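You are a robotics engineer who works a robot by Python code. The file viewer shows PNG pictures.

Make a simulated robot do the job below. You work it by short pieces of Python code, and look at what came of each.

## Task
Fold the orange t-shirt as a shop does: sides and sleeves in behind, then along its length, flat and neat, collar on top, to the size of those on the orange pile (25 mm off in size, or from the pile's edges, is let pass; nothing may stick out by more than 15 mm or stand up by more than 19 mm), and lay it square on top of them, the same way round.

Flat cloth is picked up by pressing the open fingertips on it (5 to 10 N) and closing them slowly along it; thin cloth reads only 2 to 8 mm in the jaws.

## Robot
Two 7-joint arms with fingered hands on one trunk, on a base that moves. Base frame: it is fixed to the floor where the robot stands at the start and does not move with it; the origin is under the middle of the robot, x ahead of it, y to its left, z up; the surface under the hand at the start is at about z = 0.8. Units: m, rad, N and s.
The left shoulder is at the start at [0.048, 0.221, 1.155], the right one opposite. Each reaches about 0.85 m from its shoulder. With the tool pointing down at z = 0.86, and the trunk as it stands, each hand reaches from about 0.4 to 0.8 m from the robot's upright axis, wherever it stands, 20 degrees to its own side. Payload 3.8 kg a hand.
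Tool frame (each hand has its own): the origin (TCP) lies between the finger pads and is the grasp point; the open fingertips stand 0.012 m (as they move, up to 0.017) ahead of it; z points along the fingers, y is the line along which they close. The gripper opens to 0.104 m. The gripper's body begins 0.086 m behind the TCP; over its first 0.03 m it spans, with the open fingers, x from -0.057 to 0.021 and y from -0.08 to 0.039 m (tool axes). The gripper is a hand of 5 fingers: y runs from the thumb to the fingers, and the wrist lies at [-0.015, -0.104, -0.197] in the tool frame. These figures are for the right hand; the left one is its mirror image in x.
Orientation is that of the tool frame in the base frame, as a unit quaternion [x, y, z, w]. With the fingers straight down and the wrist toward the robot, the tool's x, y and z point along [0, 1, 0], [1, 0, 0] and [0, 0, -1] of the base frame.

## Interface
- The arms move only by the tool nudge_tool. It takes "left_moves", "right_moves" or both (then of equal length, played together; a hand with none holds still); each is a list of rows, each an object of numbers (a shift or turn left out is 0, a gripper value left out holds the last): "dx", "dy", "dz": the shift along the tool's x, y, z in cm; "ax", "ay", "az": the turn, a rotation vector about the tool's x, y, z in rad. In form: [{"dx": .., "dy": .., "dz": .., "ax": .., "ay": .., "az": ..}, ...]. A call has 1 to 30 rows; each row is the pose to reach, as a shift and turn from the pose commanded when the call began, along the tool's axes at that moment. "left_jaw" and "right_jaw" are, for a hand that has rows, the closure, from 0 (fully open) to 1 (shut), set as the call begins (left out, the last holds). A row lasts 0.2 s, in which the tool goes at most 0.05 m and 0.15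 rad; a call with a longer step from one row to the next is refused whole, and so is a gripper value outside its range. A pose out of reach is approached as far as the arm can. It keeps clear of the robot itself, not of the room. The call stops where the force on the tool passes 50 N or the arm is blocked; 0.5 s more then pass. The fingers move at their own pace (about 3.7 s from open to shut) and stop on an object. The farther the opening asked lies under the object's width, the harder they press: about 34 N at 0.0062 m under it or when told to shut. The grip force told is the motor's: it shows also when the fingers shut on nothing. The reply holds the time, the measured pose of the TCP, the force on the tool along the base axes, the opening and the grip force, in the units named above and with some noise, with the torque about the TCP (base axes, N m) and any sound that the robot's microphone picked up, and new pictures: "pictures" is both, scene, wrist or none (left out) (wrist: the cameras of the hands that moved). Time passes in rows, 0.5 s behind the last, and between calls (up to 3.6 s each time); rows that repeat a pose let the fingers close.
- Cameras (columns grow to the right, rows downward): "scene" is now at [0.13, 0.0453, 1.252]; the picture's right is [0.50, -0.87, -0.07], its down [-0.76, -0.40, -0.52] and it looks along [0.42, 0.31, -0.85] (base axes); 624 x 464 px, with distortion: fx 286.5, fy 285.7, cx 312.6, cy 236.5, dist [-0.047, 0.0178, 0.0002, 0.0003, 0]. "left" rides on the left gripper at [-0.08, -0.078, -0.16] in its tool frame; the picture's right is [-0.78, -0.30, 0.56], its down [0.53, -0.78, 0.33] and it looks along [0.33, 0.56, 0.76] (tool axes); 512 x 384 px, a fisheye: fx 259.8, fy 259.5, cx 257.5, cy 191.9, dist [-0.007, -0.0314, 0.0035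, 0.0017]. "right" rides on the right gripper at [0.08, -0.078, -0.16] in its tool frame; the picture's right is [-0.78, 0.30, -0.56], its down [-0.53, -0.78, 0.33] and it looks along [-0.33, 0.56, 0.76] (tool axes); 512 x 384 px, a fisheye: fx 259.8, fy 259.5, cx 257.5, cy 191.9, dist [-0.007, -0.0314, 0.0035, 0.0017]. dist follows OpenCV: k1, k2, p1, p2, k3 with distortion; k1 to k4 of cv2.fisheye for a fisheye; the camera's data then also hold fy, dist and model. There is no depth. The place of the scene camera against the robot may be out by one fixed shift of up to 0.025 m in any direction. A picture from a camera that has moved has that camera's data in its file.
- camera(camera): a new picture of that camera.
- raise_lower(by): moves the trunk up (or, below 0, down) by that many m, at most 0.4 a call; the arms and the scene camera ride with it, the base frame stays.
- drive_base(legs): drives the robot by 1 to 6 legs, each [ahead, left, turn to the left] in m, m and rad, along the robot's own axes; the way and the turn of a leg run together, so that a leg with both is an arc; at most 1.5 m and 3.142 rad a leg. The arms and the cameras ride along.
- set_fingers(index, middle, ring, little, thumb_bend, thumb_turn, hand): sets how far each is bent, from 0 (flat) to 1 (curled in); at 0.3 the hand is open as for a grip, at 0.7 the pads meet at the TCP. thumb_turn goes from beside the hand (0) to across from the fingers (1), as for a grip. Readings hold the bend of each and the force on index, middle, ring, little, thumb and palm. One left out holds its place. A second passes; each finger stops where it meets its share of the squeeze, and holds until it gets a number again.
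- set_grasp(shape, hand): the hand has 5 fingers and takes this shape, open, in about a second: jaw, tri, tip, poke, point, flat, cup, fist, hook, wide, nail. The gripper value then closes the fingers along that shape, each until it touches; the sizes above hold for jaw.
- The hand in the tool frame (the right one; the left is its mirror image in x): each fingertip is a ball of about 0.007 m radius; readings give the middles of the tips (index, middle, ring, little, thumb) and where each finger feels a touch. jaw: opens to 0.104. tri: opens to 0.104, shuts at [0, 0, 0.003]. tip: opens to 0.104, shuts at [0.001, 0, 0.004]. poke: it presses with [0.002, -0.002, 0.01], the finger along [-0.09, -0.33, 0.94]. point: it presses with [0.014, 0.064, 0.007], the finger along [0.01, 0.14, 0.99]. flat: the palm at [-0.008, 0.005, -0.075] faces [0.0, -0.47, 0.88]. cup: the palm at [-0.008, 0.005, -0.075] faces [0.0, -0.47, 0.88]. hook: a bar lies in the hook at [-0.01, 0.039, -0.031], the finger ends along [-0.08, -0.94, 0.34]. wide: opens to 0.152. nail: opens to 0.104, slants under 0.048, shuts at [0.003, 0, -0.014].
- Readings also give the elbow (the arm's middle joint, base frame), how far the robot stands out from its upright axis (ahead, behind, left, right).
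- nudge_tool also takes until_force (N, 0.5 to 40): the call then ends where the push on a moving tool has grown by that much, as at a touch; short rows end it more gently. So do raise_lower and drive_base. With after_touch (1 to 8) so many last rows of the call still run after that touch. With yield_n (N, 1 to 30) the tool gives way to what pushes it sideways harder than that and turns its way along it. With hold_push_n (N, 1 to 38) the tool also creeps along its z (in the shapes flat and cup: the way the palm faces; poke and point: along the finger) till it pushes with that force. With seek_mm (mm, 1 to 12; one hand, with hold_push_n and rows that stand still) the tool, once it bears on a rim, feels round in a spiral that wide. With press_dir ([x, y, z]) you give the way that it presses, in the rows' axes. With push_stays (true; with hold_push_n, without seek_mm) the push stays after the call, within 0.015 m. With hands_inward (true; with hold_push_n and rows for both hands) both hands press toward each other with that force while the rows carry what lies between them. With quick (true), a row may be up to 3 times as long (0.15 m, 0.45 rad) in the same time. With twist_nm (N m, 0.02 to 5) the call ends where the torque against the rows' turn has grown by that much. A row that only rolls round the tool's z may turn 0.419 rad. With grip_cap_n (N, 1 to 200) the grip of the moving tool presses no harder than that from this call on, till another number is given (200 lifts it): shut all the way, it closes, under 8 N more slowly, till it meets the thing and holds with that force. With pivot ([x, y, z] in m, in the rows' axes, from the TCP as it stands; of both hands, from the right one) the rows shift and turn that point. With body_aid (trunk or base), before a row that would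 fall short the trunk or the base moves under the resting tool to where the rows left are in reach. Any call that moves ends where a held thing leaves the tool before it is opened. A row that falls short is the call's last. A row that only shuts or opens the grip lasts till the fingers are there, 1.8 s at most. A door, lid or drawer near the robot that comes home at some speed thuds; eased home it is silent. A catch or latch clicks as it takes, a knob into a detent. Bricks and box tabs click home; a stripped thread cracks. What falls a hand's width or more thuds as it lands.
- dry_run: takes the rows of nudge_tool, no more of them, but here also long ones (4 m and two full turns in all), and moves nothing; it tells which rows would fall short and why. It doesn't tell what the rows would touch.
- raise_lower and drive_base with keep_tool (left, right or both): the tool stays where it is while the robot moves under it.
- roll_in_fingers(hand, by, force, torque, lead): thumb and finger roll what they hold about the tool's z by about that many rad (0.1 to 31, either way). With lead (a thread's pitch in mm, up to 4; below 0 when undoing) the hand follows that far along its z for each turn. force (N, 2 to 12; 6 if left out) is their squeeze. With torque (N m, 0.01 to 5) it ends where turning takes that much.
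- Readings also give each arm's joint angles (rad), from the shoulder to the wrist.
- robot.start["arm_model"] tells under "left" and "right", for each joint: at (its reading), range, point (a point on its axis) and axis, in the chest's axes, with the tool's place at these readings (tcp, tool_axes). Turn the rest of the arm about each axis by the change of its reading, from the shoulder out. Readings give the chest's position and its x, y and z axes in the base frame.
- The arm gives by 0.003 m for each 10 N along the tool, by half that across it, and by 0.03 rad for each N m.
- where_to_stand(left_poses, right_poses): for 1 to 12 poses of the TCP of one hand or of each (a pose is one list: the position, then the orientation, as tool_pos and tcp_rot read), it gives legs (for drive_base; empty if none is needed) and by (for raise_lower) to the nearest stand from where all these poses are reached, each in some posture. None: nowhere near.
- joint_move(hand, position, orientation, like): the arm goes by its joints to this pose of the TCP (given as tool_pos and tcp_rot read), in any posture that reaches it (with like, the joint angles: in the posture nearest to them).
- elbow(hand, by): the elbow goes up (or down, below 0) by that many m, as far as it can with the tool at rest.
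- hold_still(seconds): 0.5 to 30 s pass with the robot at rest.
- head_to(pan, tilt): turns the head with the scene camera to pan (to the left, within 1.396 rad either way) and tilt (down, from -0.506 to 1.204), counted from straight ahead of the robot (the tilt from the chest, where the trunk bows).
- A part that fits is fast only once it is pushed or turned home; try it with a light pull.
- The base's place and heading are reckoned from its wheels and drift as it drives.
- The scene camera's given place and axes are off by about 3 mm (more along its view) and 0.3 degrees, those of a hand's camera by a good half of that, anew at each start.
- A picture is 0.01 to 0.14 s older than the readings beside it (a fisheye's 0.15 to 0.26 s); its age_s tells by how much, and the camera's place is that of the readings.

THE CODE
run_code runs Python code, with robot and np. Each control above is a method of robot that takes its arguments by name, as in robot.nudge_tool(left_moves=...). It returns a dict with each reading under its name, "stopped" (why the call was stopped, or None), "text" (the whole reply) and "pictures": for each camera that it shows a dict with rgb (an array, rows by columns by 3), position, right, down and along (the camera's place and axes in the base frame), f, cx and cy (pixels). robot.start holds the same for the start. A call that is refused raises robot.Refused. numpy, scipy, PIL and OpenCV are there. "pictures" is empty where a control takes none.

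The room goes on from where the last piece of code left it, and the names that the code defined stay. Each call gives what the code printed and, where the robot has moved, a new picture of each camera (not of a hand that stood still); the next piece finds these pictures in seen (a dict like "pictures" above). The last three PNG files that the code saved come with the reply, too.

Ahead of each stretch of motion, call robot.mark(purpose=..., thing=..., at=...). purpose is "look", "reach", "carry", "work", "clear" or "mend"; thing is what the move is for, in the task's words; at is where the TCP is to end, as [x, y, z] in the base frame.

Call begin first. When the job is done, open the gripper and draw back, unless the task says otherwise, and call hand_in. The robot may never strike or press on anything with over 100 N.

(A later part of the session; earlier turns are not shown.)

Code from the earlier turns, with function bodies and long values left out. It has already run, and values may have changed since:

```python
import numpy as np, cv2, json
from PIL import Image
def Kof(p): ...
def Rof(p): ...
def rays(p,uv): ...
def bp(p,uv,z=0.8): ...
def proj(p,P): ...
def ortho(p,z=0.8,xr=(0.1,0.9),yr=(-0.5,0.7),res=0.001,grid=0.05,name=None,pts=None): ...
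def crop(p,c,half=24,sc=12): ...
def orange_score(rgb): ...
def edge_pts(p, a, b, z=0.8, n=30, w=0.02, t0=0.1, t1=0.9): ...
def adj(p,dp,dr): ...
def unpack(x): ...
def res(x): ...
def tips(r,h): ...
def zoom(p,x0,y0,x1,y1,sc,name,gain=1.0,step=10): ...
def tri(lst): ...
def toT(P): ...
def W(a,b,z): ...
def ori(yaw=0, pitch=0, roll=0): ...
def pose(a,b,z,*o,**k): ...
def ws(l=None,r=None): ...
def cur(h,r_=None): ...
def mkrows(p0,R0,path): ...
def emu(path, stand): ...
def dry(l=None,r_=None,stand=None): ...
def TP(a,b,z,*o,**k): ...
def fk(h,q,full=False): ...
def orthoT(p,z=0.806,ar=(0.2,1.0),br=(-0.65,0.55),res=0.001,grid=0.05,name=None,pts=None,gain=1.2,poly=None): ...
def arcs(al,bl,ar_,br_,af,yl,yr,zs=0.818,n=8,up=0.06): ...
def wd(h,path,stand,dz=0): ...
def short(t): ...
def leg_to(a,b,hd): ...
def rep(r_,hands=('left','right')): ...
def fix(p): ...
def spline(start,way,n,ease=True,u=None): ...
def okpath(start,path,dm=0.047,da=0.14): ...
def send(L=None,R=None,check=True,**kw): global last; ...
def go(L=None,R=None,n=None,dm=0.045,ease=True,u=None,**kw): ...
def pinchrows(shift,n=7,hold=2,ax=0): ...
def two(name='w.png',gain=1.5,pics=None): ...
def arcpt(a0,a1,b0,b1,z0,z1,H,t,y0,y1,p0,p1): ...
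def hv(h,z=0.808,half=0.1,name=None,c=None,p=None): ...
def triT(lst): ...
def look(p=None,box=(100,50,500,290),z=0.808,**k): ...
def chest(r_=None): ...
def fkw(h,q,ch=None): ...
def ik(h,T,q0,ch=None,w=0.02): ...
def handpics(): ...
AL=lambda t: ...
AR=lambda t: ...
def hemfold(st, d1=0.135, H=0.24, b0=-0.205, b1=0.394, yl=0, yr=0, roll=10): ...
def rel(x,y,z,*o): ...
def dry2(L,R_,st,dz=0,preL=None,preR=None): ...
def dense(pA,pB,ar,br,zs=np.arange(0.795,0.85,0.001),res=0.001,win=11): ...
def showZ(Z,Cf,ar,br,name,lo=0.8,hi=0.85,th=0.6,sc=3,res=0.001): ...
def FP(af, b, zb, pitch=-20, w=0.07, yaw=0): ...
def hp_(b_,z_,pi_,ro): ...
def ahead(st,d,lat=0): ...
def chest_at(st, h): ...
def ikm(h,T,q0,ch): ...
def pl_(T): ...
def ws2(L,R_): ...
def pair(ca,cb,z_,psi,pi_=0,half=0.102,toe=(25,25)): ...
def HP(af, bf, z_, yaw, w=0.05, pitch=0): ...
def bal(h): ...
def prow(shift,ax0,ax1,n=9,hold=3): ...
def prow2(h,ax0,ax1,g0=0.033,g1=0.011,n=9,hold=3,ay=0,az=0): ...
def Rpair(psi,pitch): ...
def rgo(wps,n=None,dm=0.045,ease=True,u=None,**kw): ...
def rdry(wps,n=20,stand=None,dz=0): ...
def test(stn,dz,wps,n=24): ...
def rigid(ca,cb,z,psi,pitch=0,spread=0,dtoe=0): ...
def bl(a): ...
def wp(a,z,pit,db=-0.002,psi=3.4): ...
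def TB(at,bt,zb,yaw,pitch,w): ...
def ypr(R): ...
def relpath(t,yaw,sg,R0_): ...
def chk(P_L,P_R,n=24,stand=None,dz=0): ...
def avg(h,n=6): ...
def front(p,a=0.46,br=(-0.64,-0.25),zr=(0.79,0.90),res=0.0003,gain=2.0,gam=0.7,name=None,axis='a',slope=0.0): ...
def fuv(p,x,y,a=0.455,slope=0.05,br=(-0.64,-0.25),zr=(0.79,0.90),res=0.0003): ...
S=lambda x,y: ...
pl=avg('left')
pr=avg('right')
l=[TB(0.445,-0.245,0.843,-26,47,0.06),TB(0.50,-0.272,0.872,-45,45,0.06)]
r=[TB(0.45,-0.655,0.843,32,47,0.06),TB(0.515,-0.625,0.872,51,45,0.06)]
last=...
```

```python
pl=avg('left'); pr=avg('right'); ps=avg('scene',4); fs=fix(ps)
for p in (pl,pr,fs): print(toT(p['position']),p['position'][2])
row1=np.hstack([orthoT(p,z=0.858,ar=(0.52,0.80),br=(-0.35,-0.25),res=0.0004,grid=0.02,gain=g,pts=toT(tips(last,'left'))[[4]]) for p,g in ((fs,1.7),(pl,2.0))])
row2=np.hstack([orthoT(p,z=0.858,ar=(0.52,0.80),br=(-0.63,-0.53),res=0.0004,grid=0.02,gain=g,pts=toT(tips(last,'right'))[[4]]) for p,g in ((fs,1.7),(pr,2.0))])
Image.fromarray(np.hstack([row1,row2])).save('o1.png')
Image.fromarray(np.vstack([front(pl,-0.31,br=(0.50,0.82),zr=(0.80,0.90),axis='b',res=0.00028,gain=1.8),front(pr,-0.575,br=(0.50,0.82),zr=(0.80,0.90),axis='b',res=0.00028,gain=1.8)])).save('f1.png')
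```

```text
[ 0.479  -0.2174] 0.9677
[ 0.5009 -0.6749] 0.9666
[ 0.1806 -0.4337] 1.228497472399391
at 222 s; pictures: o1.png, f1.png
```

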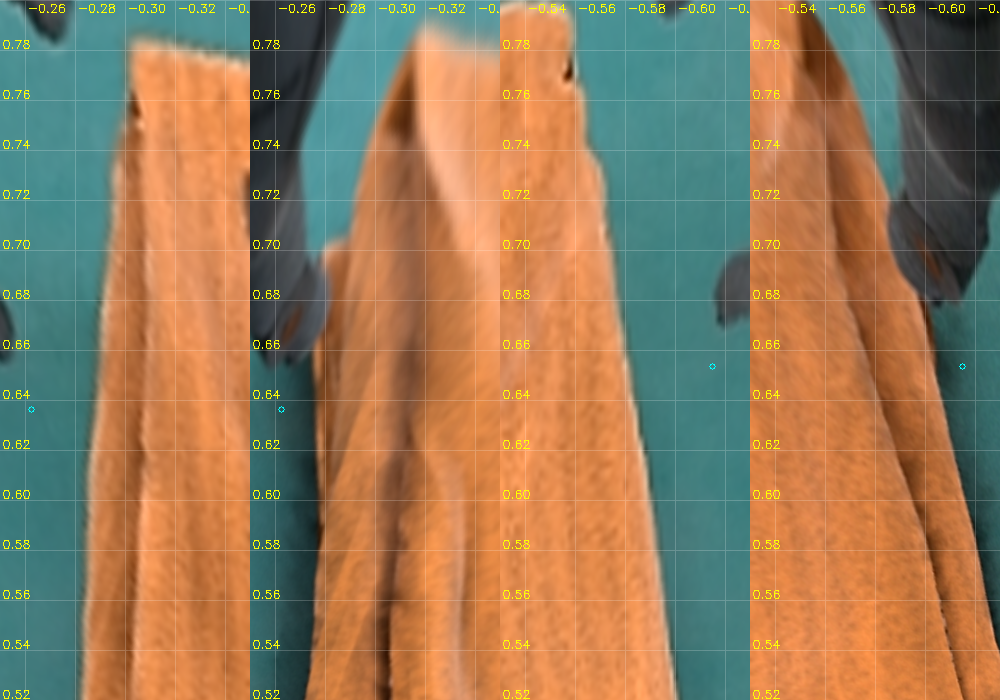

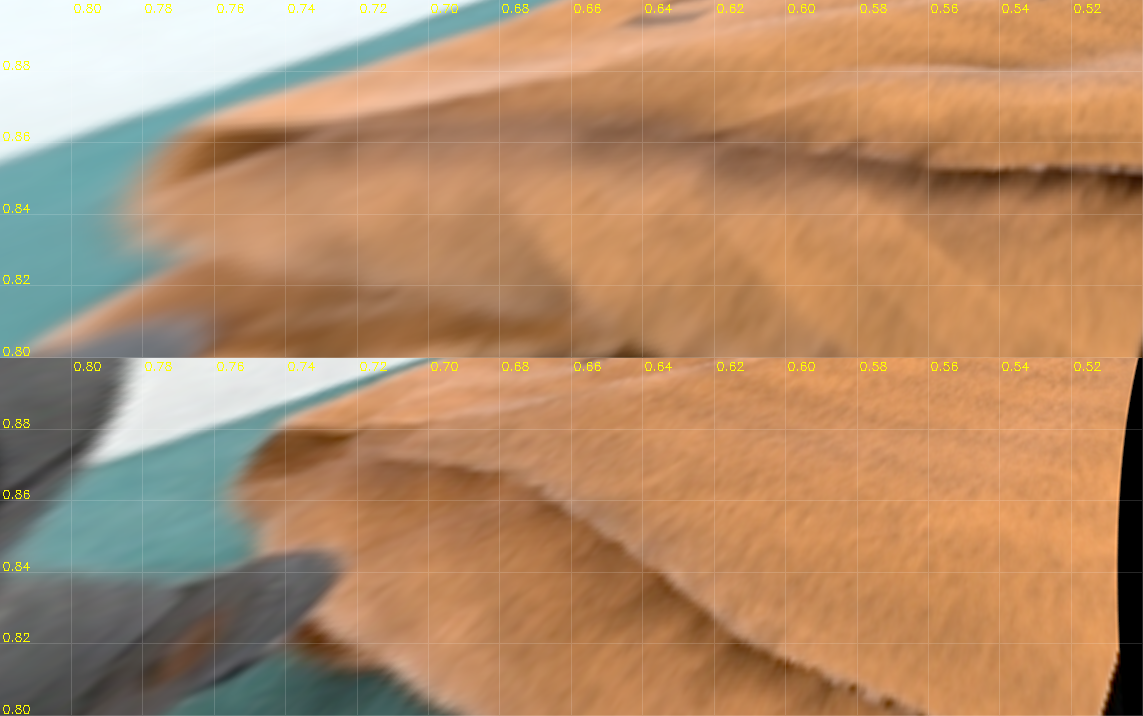

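```python
def TC(a,b,zc,yaw,pitch=45,w=0.06): return TB(a,b,zc-0.007,yaw,pitch,w)
l=[TC(0.641,-0.292,0.868,-45),TC(0.644,-0.304,0.852,-45)]; r=[TC(0.657,-0.590,0.867,51),TC(0.66,-0.579,0.851,51)]
go(l,r,n=7)
def pair_zoom(name='w.png',gain=1.9,box=(170,200,350,350),sc=3.6,n=3):
    ims=[]
    for h in ('left','right'):
        p=avg(h,n); x0,y0,x1,y1=box
        if h=='left': x0,x1=515-x1,515-x0
        im=cv2.resize(p['rgb'][y0:y1,x0:x1],None,fx=sc,fy=sc,interpolation=cv2.INTER_CUBIC)
        ims.append((np.clip(im*gain/255,0,1)**0.85*255).astype(np.uint8))
    Image.fromarray(np.hstack(ims)).save(name)
pair_zoom(box=(130,210,310,360),gain=1.6)
ps=avg('scene',3); zoom(ps,280,70,540,290,4.5,'z1.png',1.6,20)
```

```text
t 223.9 stopped None base [ 0.047 -0.465] 3.3 chest [0.1819, -0.4321, 1.1508]
left T [ 0.6622 -0.3208  0.8807] F [-0.3, 0.6, 0.4] w 0.0593 gf 0.3 ff [0.0, 0.0, 0.1, 0.0, 0.0, 0.0] q [1.054, 0.92, -1.25, 1.546, -0.065, 0.246, 1.211]
right T [ 0.6766 -0.5604  0.8786] F [0.1, -0.5, 0.3] w 0.0589 gf 0.0 ff [0.1, 0.0, 0.0, 0.0, 0.0, 0.0] q [0.986, 0.937, -1.157, 1.529, -0.197, 0.293, 1.312]
["left joints allow a turn about the tool's z of: [4.712, -3.665]", "right joints allow a turn about the tool's z of: [3.665, -4.712]", 'stops so far: 1']
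at 224 s; pictures: scene, right, left, w.png, z1.png
```

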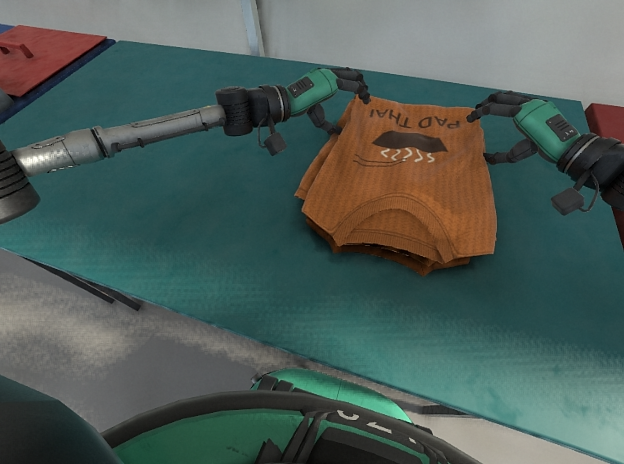

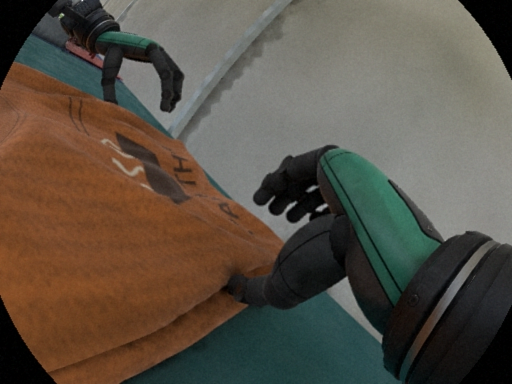

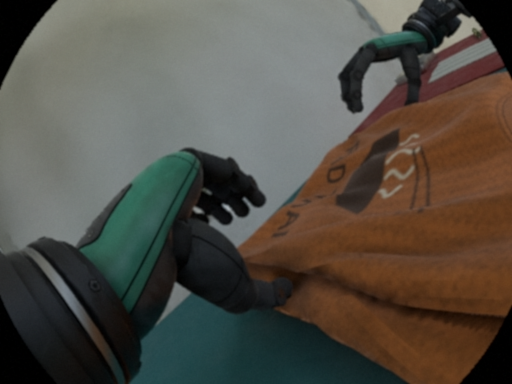

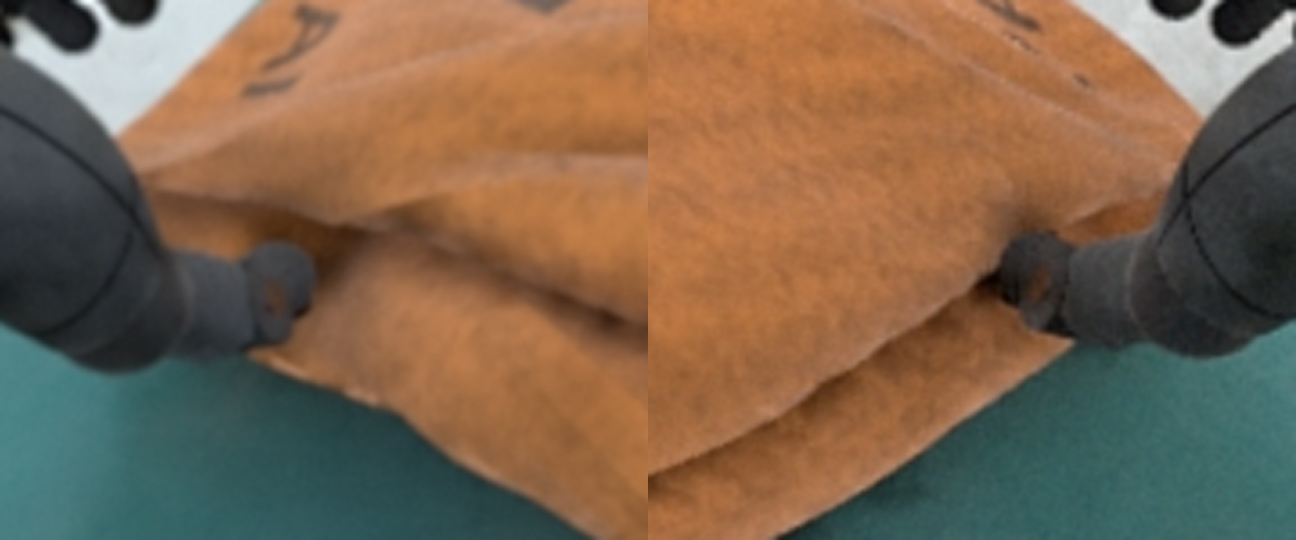

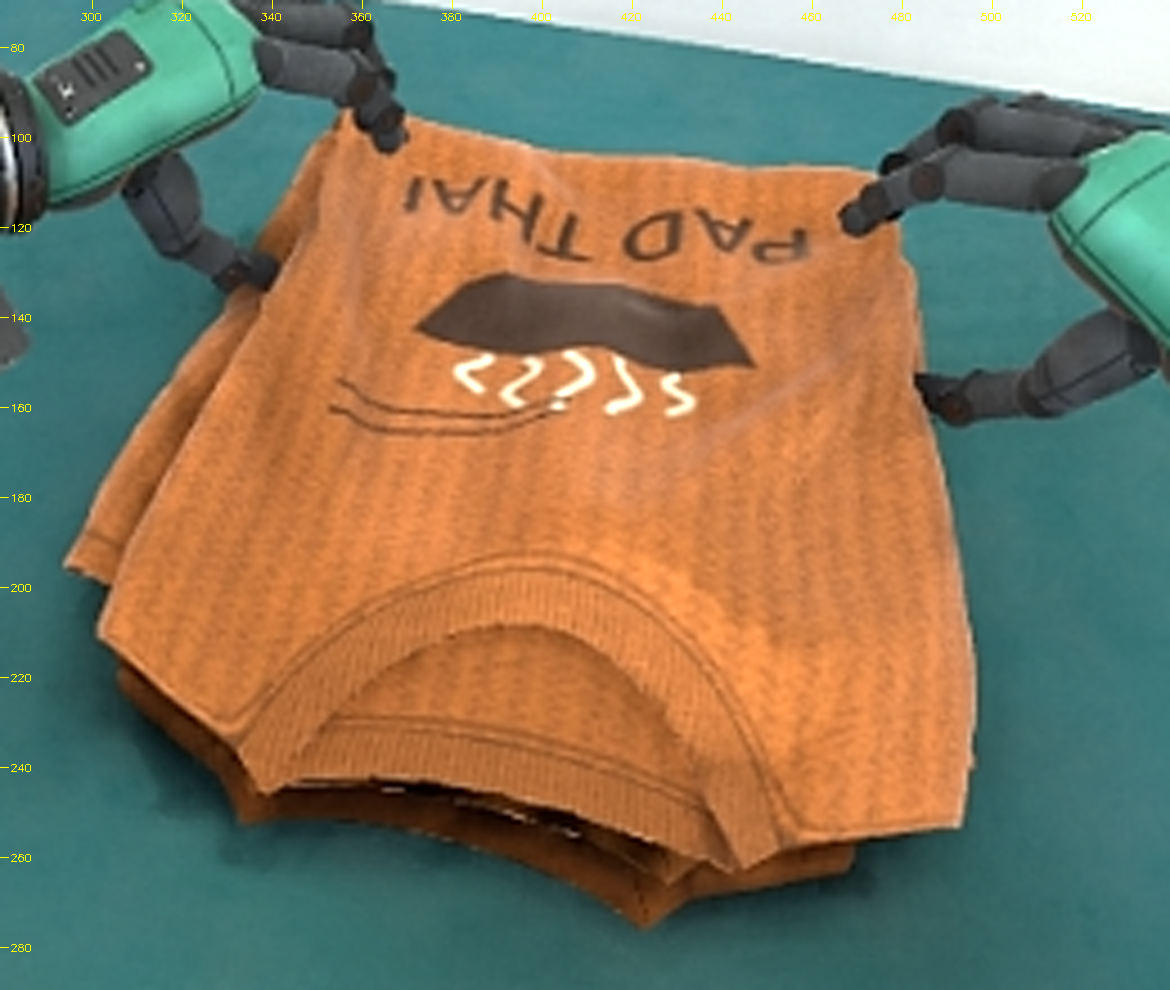

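```python
LP=[(0.644,-0.304,0.852),(0.644,-0.304,0.851),(0.645,-0.306,0.850),(0.646,-0.310,0.850),(0.647,-0.316,0.850),(0.649,-0.323,0.851),(0.651,-0.330,0.854),(0.652,-0.335,0.858),(0.652,-0.336,0.860)]
RP=[(0.659,-0.584,0.849),(0.659,-0.585,0.844),(0.660,-0.581,0.842),(0.661,-0.575,0.844),(0.662,-0.568,0.847),(0.663,-0.561,0.850),(0.665,-0.554,0.854),(0.666,-0.549,0.858),(0.666,-0.548,0.860)]
send([TC(*p,-45) for p in LP],[TC(*p,51) for p in RP])
pair_zoom(box=(130,210,310,360),gain=1.6)
ps=avg('scene',3); zoom(ps,280,70,540,290,4.5,'z1.png',1.6,20)
```

```text
t 226.2 stopped None base [ 0.047 -0.465] 3.3 chest [0.1823, -0.432, 1.1507]
left T [ 0.669  -0.3534  0.8878] F [0.1, 0.7, -0.8] w 0.063 gf 0.1 ff [0.1, 0.1, 0.0, 0.1, 0.0, 0.0] q [1.1, 0.859, -1.286, 1.548, -0.073, 0.185, 1.222]
right T [ 0.6817 -0.529   0.889 ] F [0.4, -0.4, -0.2] w 0.0606 gf 0.1 ff [0.0, 0.0, 0.1, 0.0, 0.0, 0.1] q [1.056, 0.888, -1.22, 1.541, -0.211, 0.22, 1.351]
["left joints allow a turn about the tool's z of: [4.887, -3.665]", "right joints allow a turn about the tool's z of: [3.665, -4.712]", 'stops so far: 1']
at 226 s; pictures: scene, right, left, w.png, z1.png
```

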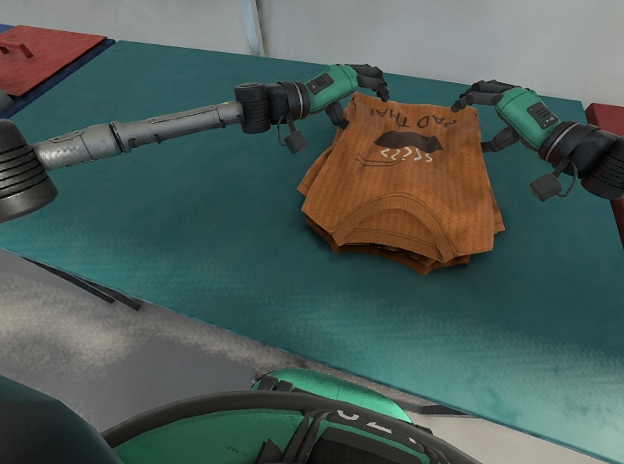

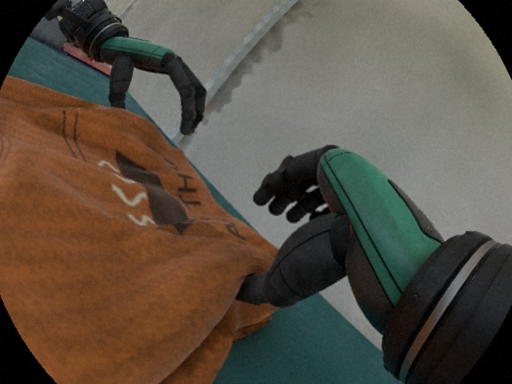

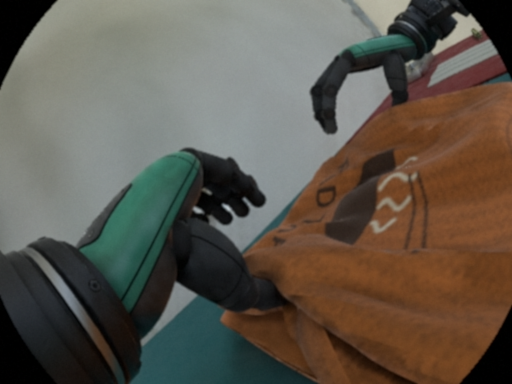

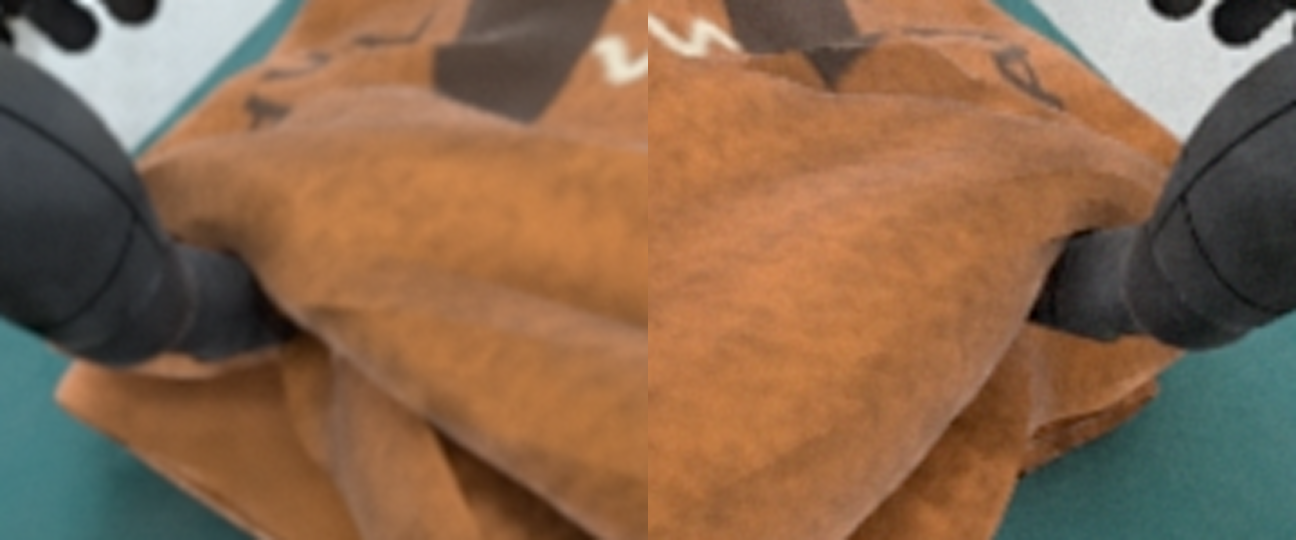

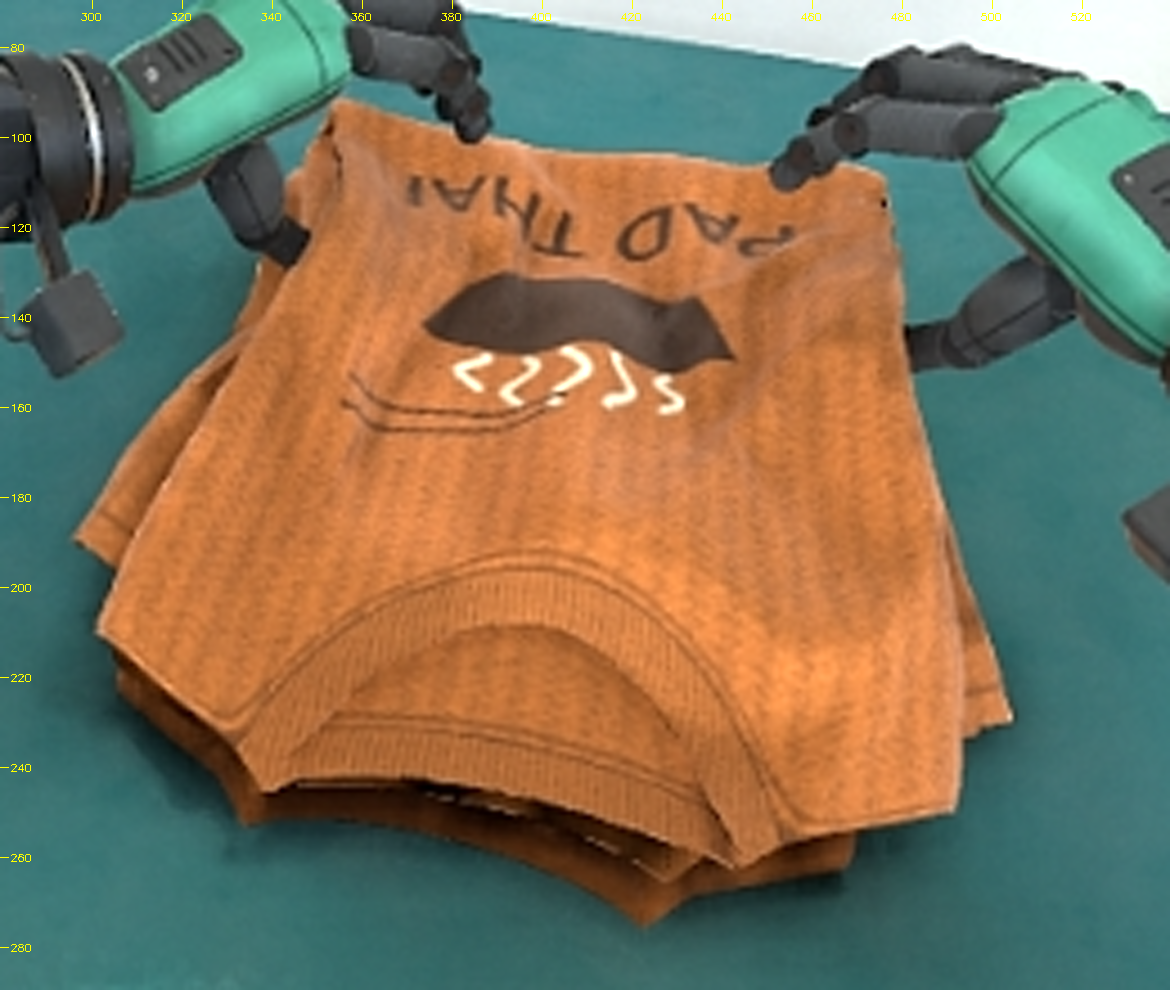

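```python
go([TC(0.653,-0.342,0.882,-45,48,0.062)],[TC(0.667,-0.542,0.882,51,48,0.06)],n=4)
pair_zoom(box=(130,210,330,380),gain=1.6,sc=3.2)
ps=avg('scene',3); zoom(ps,280,70,540,290,4.5,'z1.png',1.6,20)
```

```text
t 227.5 stopped None base [ 0.047 -0.465] 3.3 chest [0.1823, -0.4321, 1.1507]
left T [ 0.6698 -0.3586  0.9129] F [0.2, 0.5, -0.8] w 0.0624 gf 0.0 ff [0.1, 0.0, 0.1, 0.0, 0.0, 0.0] q [1.072, 0.864, -1.22, 1.588, -0.056, 0.171, 1.204]
right T [ 0.681  -0.5238  0.9121] F [0.1, -0.3, -0.1] w 0.0593 gf 0.0 ff [0.1, 0.0, 0.1, 0.0, 0.0, 0.1] q [1.009, 0.89, -1.138, 1.583, -0.192, 0.206, 1.311]
["left joints allow a turn about the tool's z of: [4.712, -3.491]", "right joints allow a turn about the tool's z of: [3.491, -4.712]", 'stops so far: 1']
at 228 s; pictures: scene, right, left, w.png, z1.png
```

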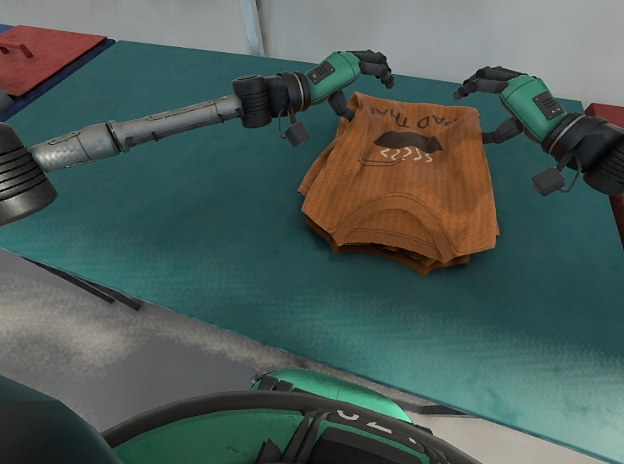

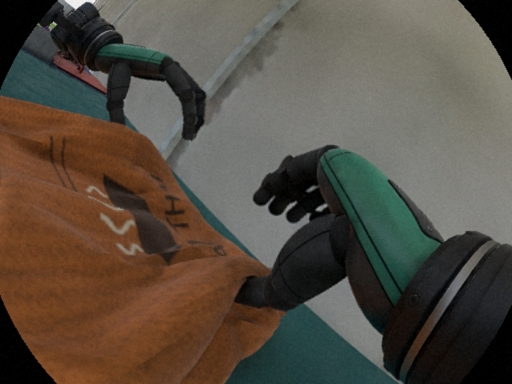

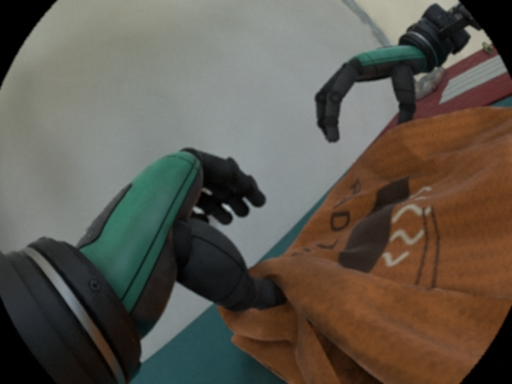

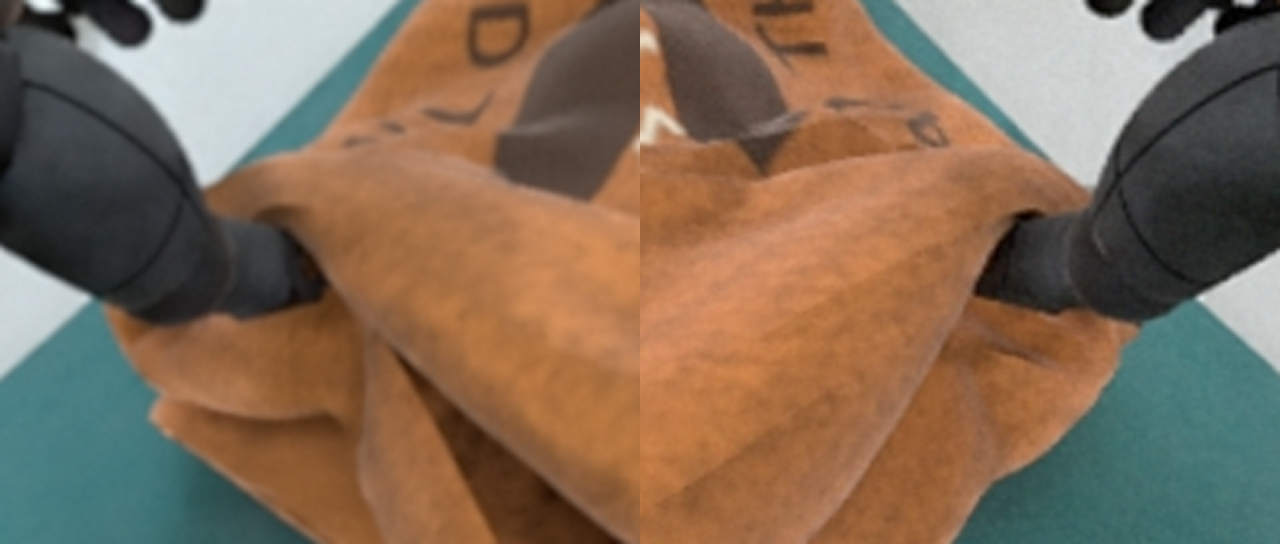

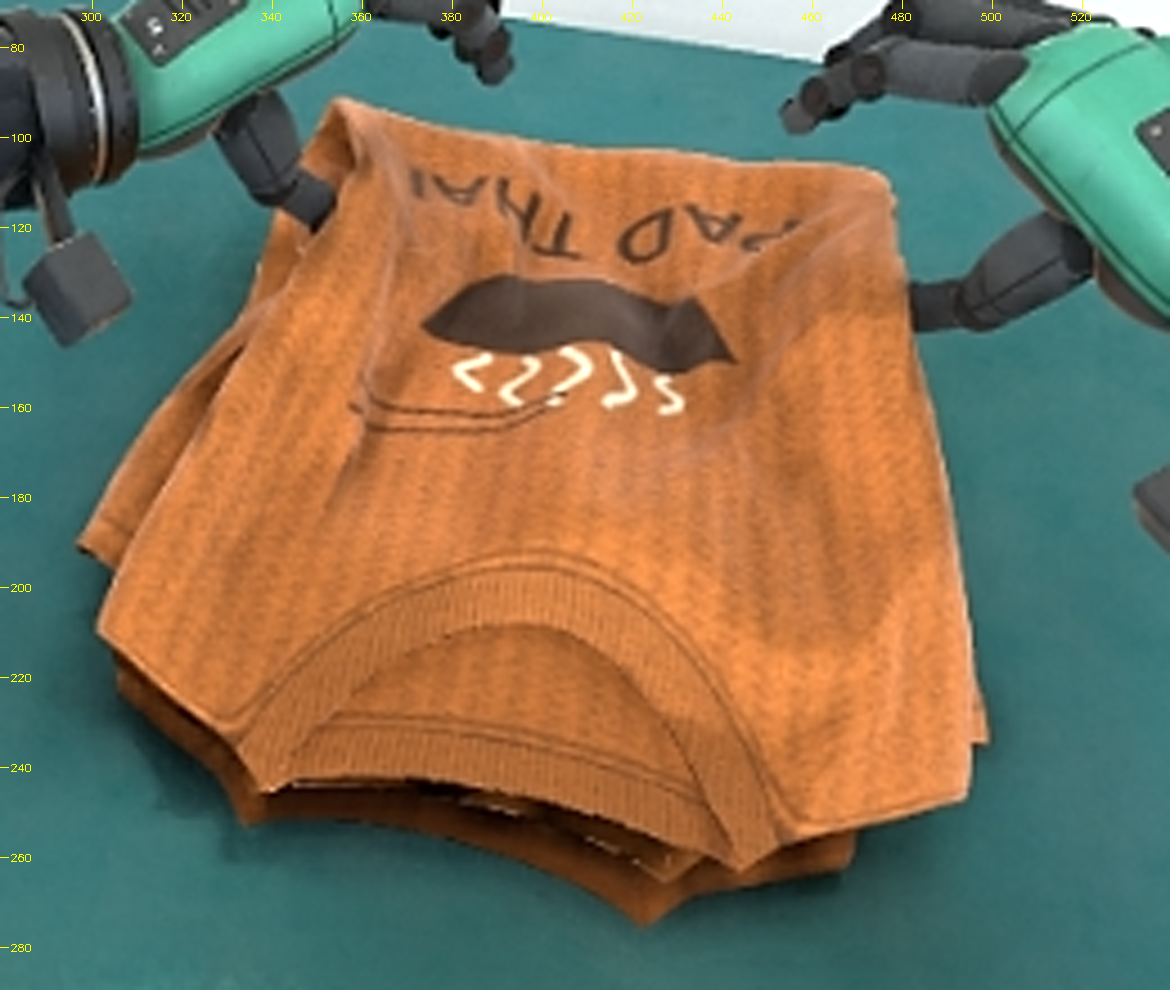

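```python
ws=[max(0.002,0.061-0.0056*(i+1)) for i in range(13)]
send([TC(0.653,-0.343,0.882,-45,48,w) for w in ws],[TC(0.667,-0.541,0.882,51,48,w) for w in ws],left_jaw=1,right_jaw=1,grip_cap_n=24)
pair_zoom(box=(130,180,330,380),gain=1.6,sc=3.2)
ps=avg('scene',3); zoom(ps,280,70,540,290,4.5,'z1.png',1.6,20)
```

```text
t 230.6 stopped None base [ 0.047 -0.465] 3.3 chest [0.1823, -0.4321, 1.1507]
left T [ 0.6558 -0.3457  0.8904] F [0.3, 0.4, -0.6] w 0.0 gf 23.9 ff [0.0, 0.0, 0.0, 0.0, 0.0, 0.0] q [0.96, 0.887, -1.145, 1.599, -0.054, 0.208, 1.143]
right T [ 0.669  -0.5385  0.8897] F [0.1, -0.3, 0.0] w 0.0 gf 23.5 ff [0.0, 0.0, 0.1, 0.1, 0.0, 0.0] q [0.913, 0.911, -1.077, 1.587, -0.178, 0.248, 1.253]
["left joints allow a turn about the tool's z of: [4.712, -3.491]", "right joints allow a turn about the tool's z of: [3.491, -4.712]", 'stops so far: 1']
at 231 s; pictures: scene, right, left, w.png, z1.png
```

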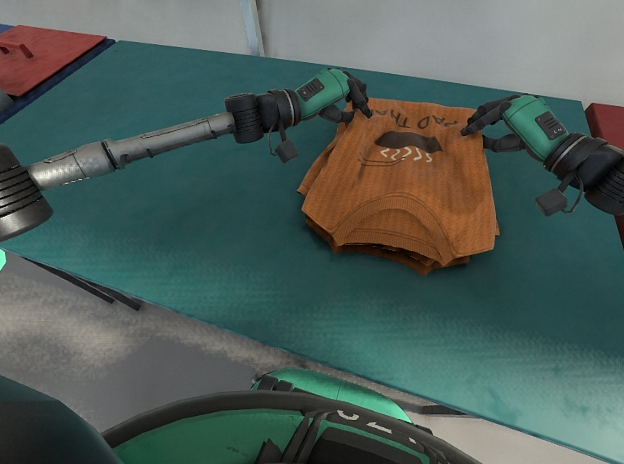

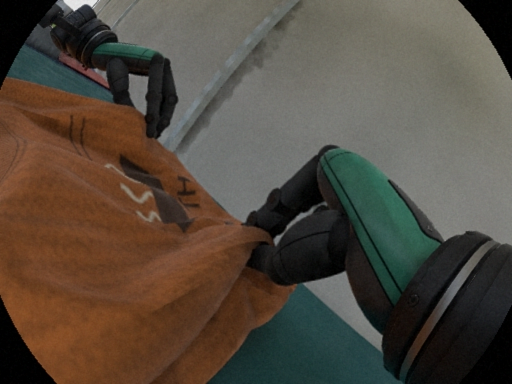

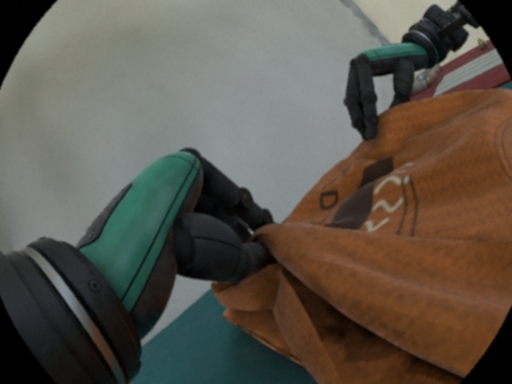

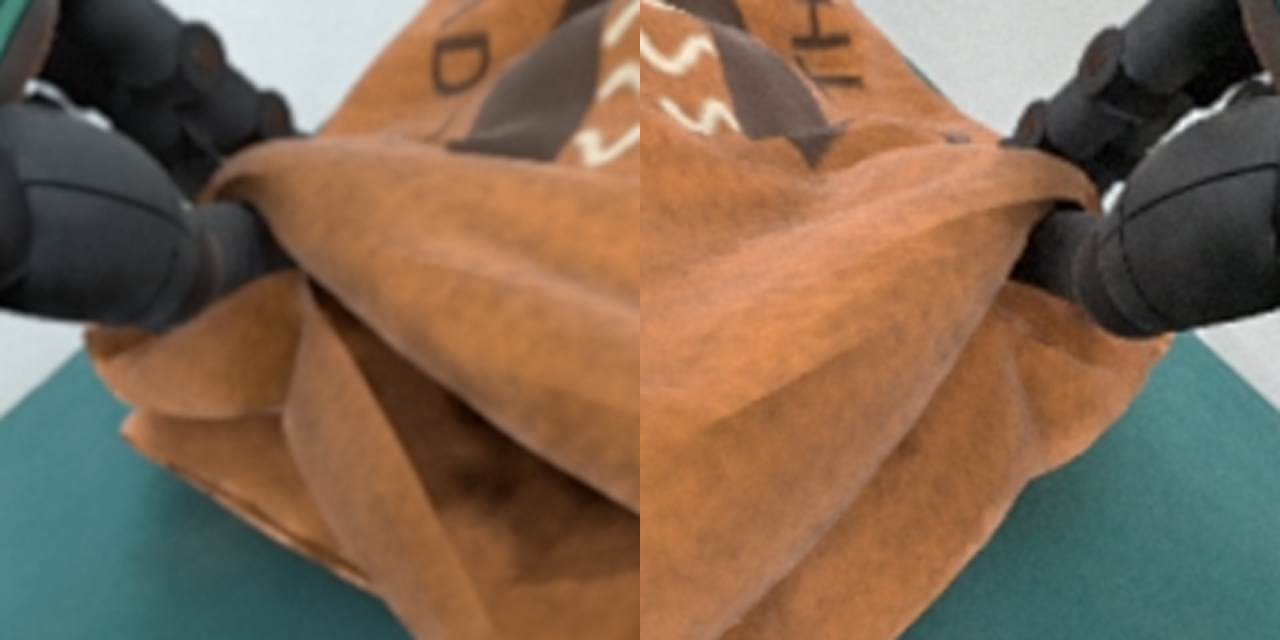

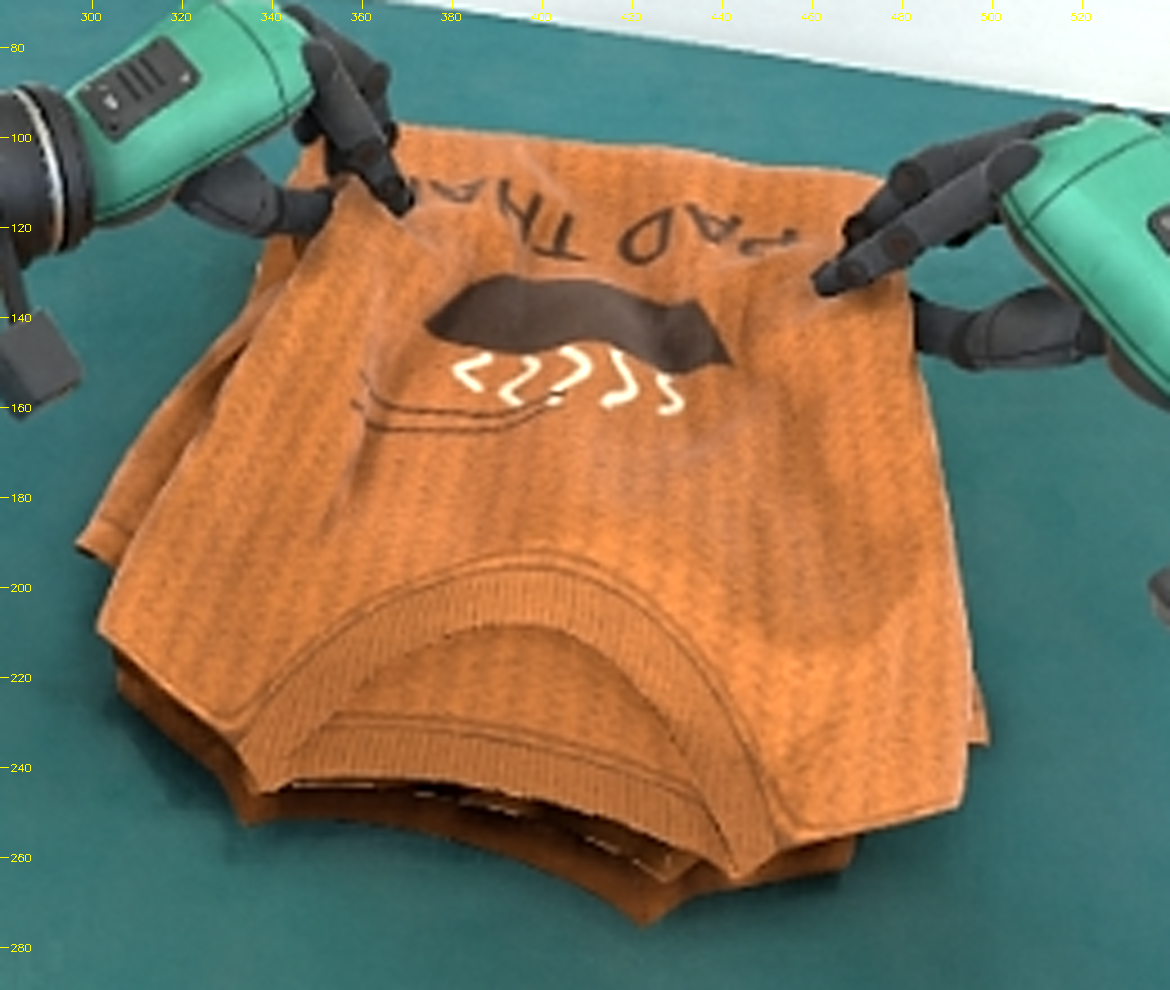

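```python
robot.mark(purpose='work',thing='orange t-shirt: slide the front half back to uncover the hem flaps',at=list(map(float,TC(0.80,-0.322,0.885,-40,45,0)[0])))
go([TC(0.668,-0.333,0.888,-44,48,0),TC(0.705,-0.327,0.89,-43,47,0)],[TC(0.682,-0.549,0.888,50,48,0),TC(0.719,-0.549,0.89,49,47,0)],n=7)
pair_zoom(box=(130,180,330,380),gain=1.6,sc=3.2)
ps=avg('scene',3); zoom(ps,280,70,540,290,4.5,'z1.png',1.6,20)
```

```text
t 232.9 stopped None base [ 0.047 -0.465] 3.3 chest [0.1823, -0.432, 1.1507]
left T [ 0.707  -0.3287  0.8975] F [-0.1, 0.2, -0.7] w 0.0 gf 24.0 ff [0.1, 0.0, 0.1, 0.0, 0.1, 0.0] q [1.124, 0.803, -1.253, 1.391, -0.068, 0.26, 1.223]
right T [ 0.7213 -0.547   0.8976] F [-0.2, 0.2, -0.1] w 0.0 gf 23.9 ff [0.1, 0.0, 0.0, 0.0, 0.0, 0.1] q [1.065, 0.819, -1.162, 1.379, -0.199, 0.298, 1.325]
["left joints allow a turn about the tool's z of: [4.887, -4.014]", "right joints allow a turn about the tool's z of: [3.84, -4.712]", 'stops so far: 1']
at 234 s; pictures: scene, right, left, w.png, z1.png
```

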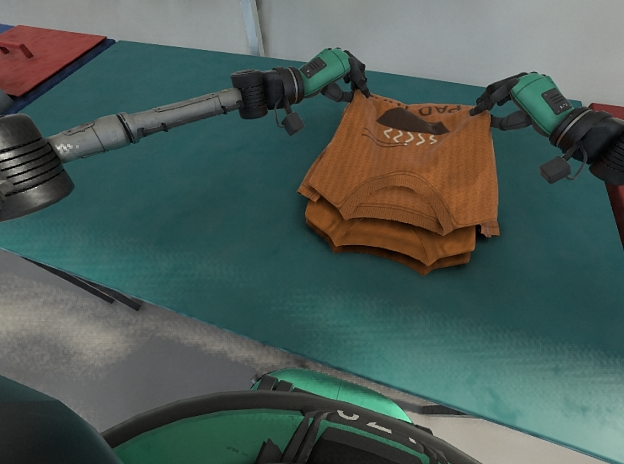

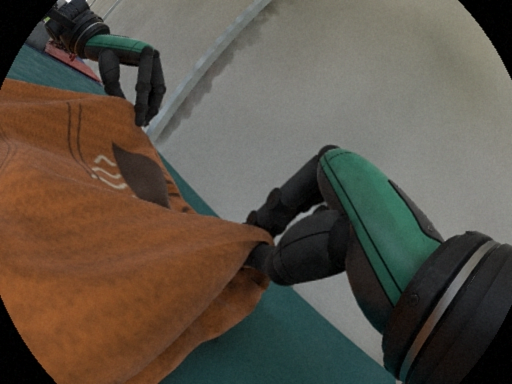

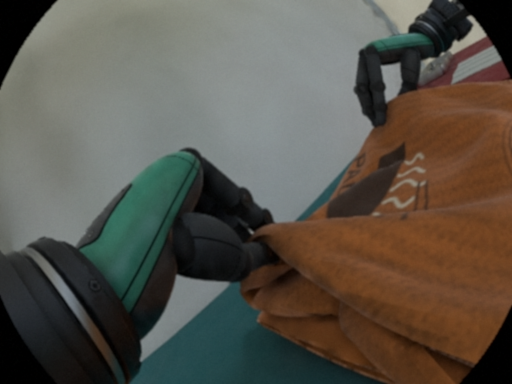

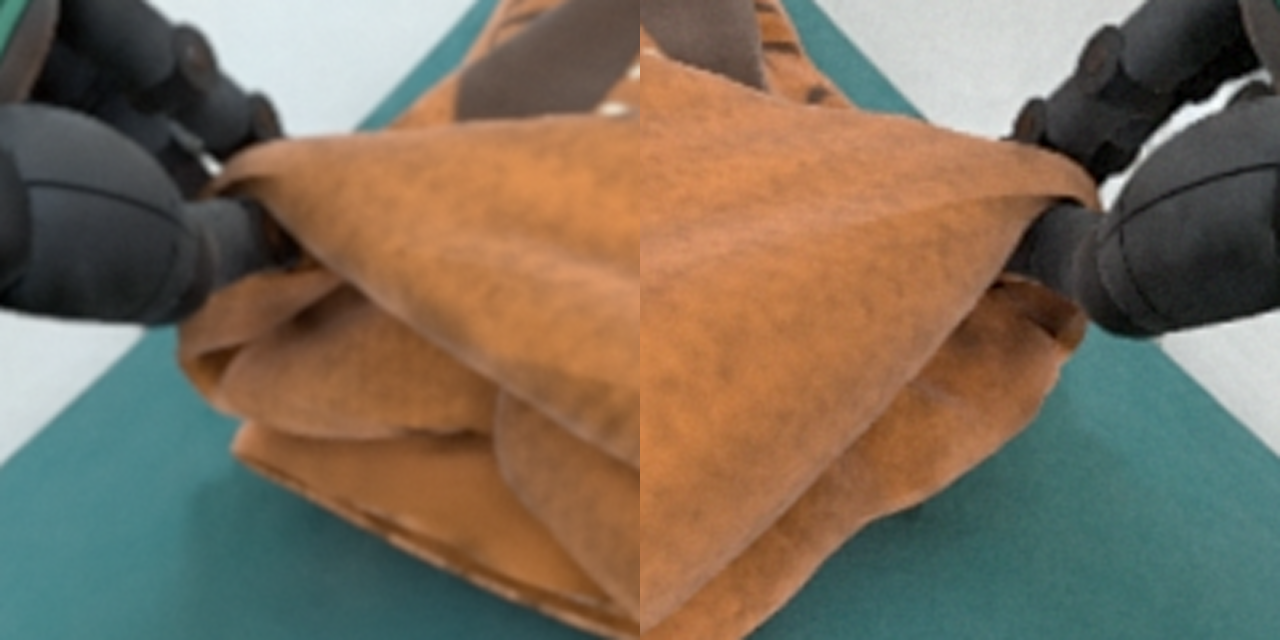

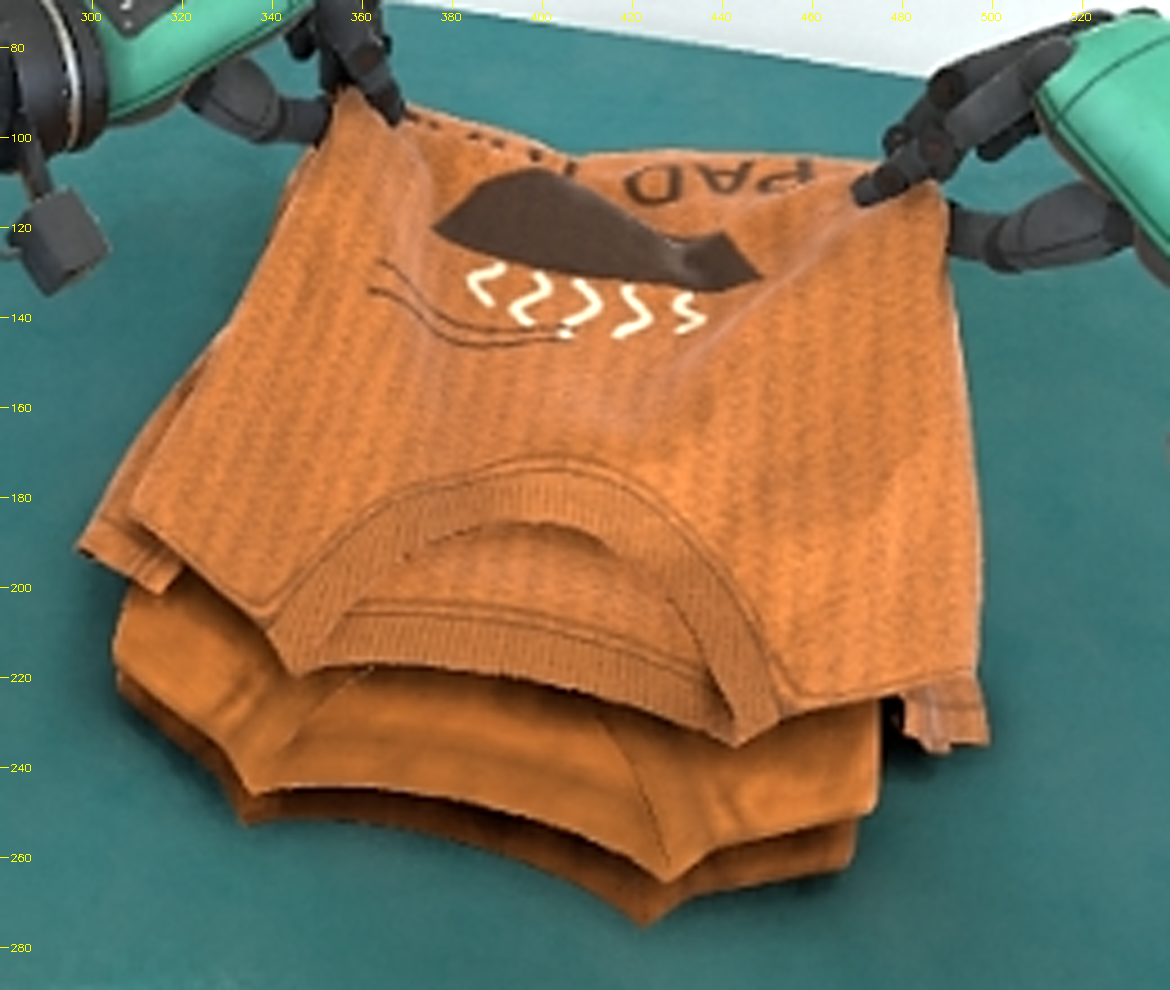

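```python
go([TC(0.755,-0.324,0.89,-40,45,0),TC(0.80,-0.321,0.886,-36,45,0)],[TC(0.769,-0.546,0.89,46,45,0),TC(0.814,-0.543,0.886,42,45,0)],n=9)
pair_zoom(box=(130,180,330,380),gain=1.6,sc=3.2)
ps=avg('scene',4); zoom(ps,280,60,540,280,4.5,'z1.png',1.6,20)
orthoT(fix(ps),z=0.845,ar=(0.38,0.72),br=(-0.66,-0.24),res=0.0004,grid=0.02,name='o2.png',gain=1.6)
```

```text
t 239.6 stopped None base [ 0.047 -0.465] 3.3 chest [0.1823, -0.4321, 1.1507]
left T [ 0.8026 -0.3235  0.8941] F [0.1, 0.1, -0.9] w 0.0 gf 24.0 ff [0.0, 0.0, 0.1, 0.1, 0.1, 0.0] q [1.288, 0.503, -1.339, 0.89, -0.079, 0.314, 1.293]
right T [ 0.8157 -0.5398  0.8938] F [-0.2, 0.0, -0.2] w 0.0 gf 24.0 ff [0.0, 0.1, 0.0, 0.1, 0.1, 0.1] q [1.255, 0.52, -1.26, 0.878, -0.225, 0.351, 1.388]
["left joints allow a turn about the tool's z of: [0.349, -2.618]", "right joints allow a turn about the tool's z of: [2.618, -0.349]", 'stops so far: 1']
at 240 s; pictures: scene, right, left, w.png, z1.png, o2.png
```

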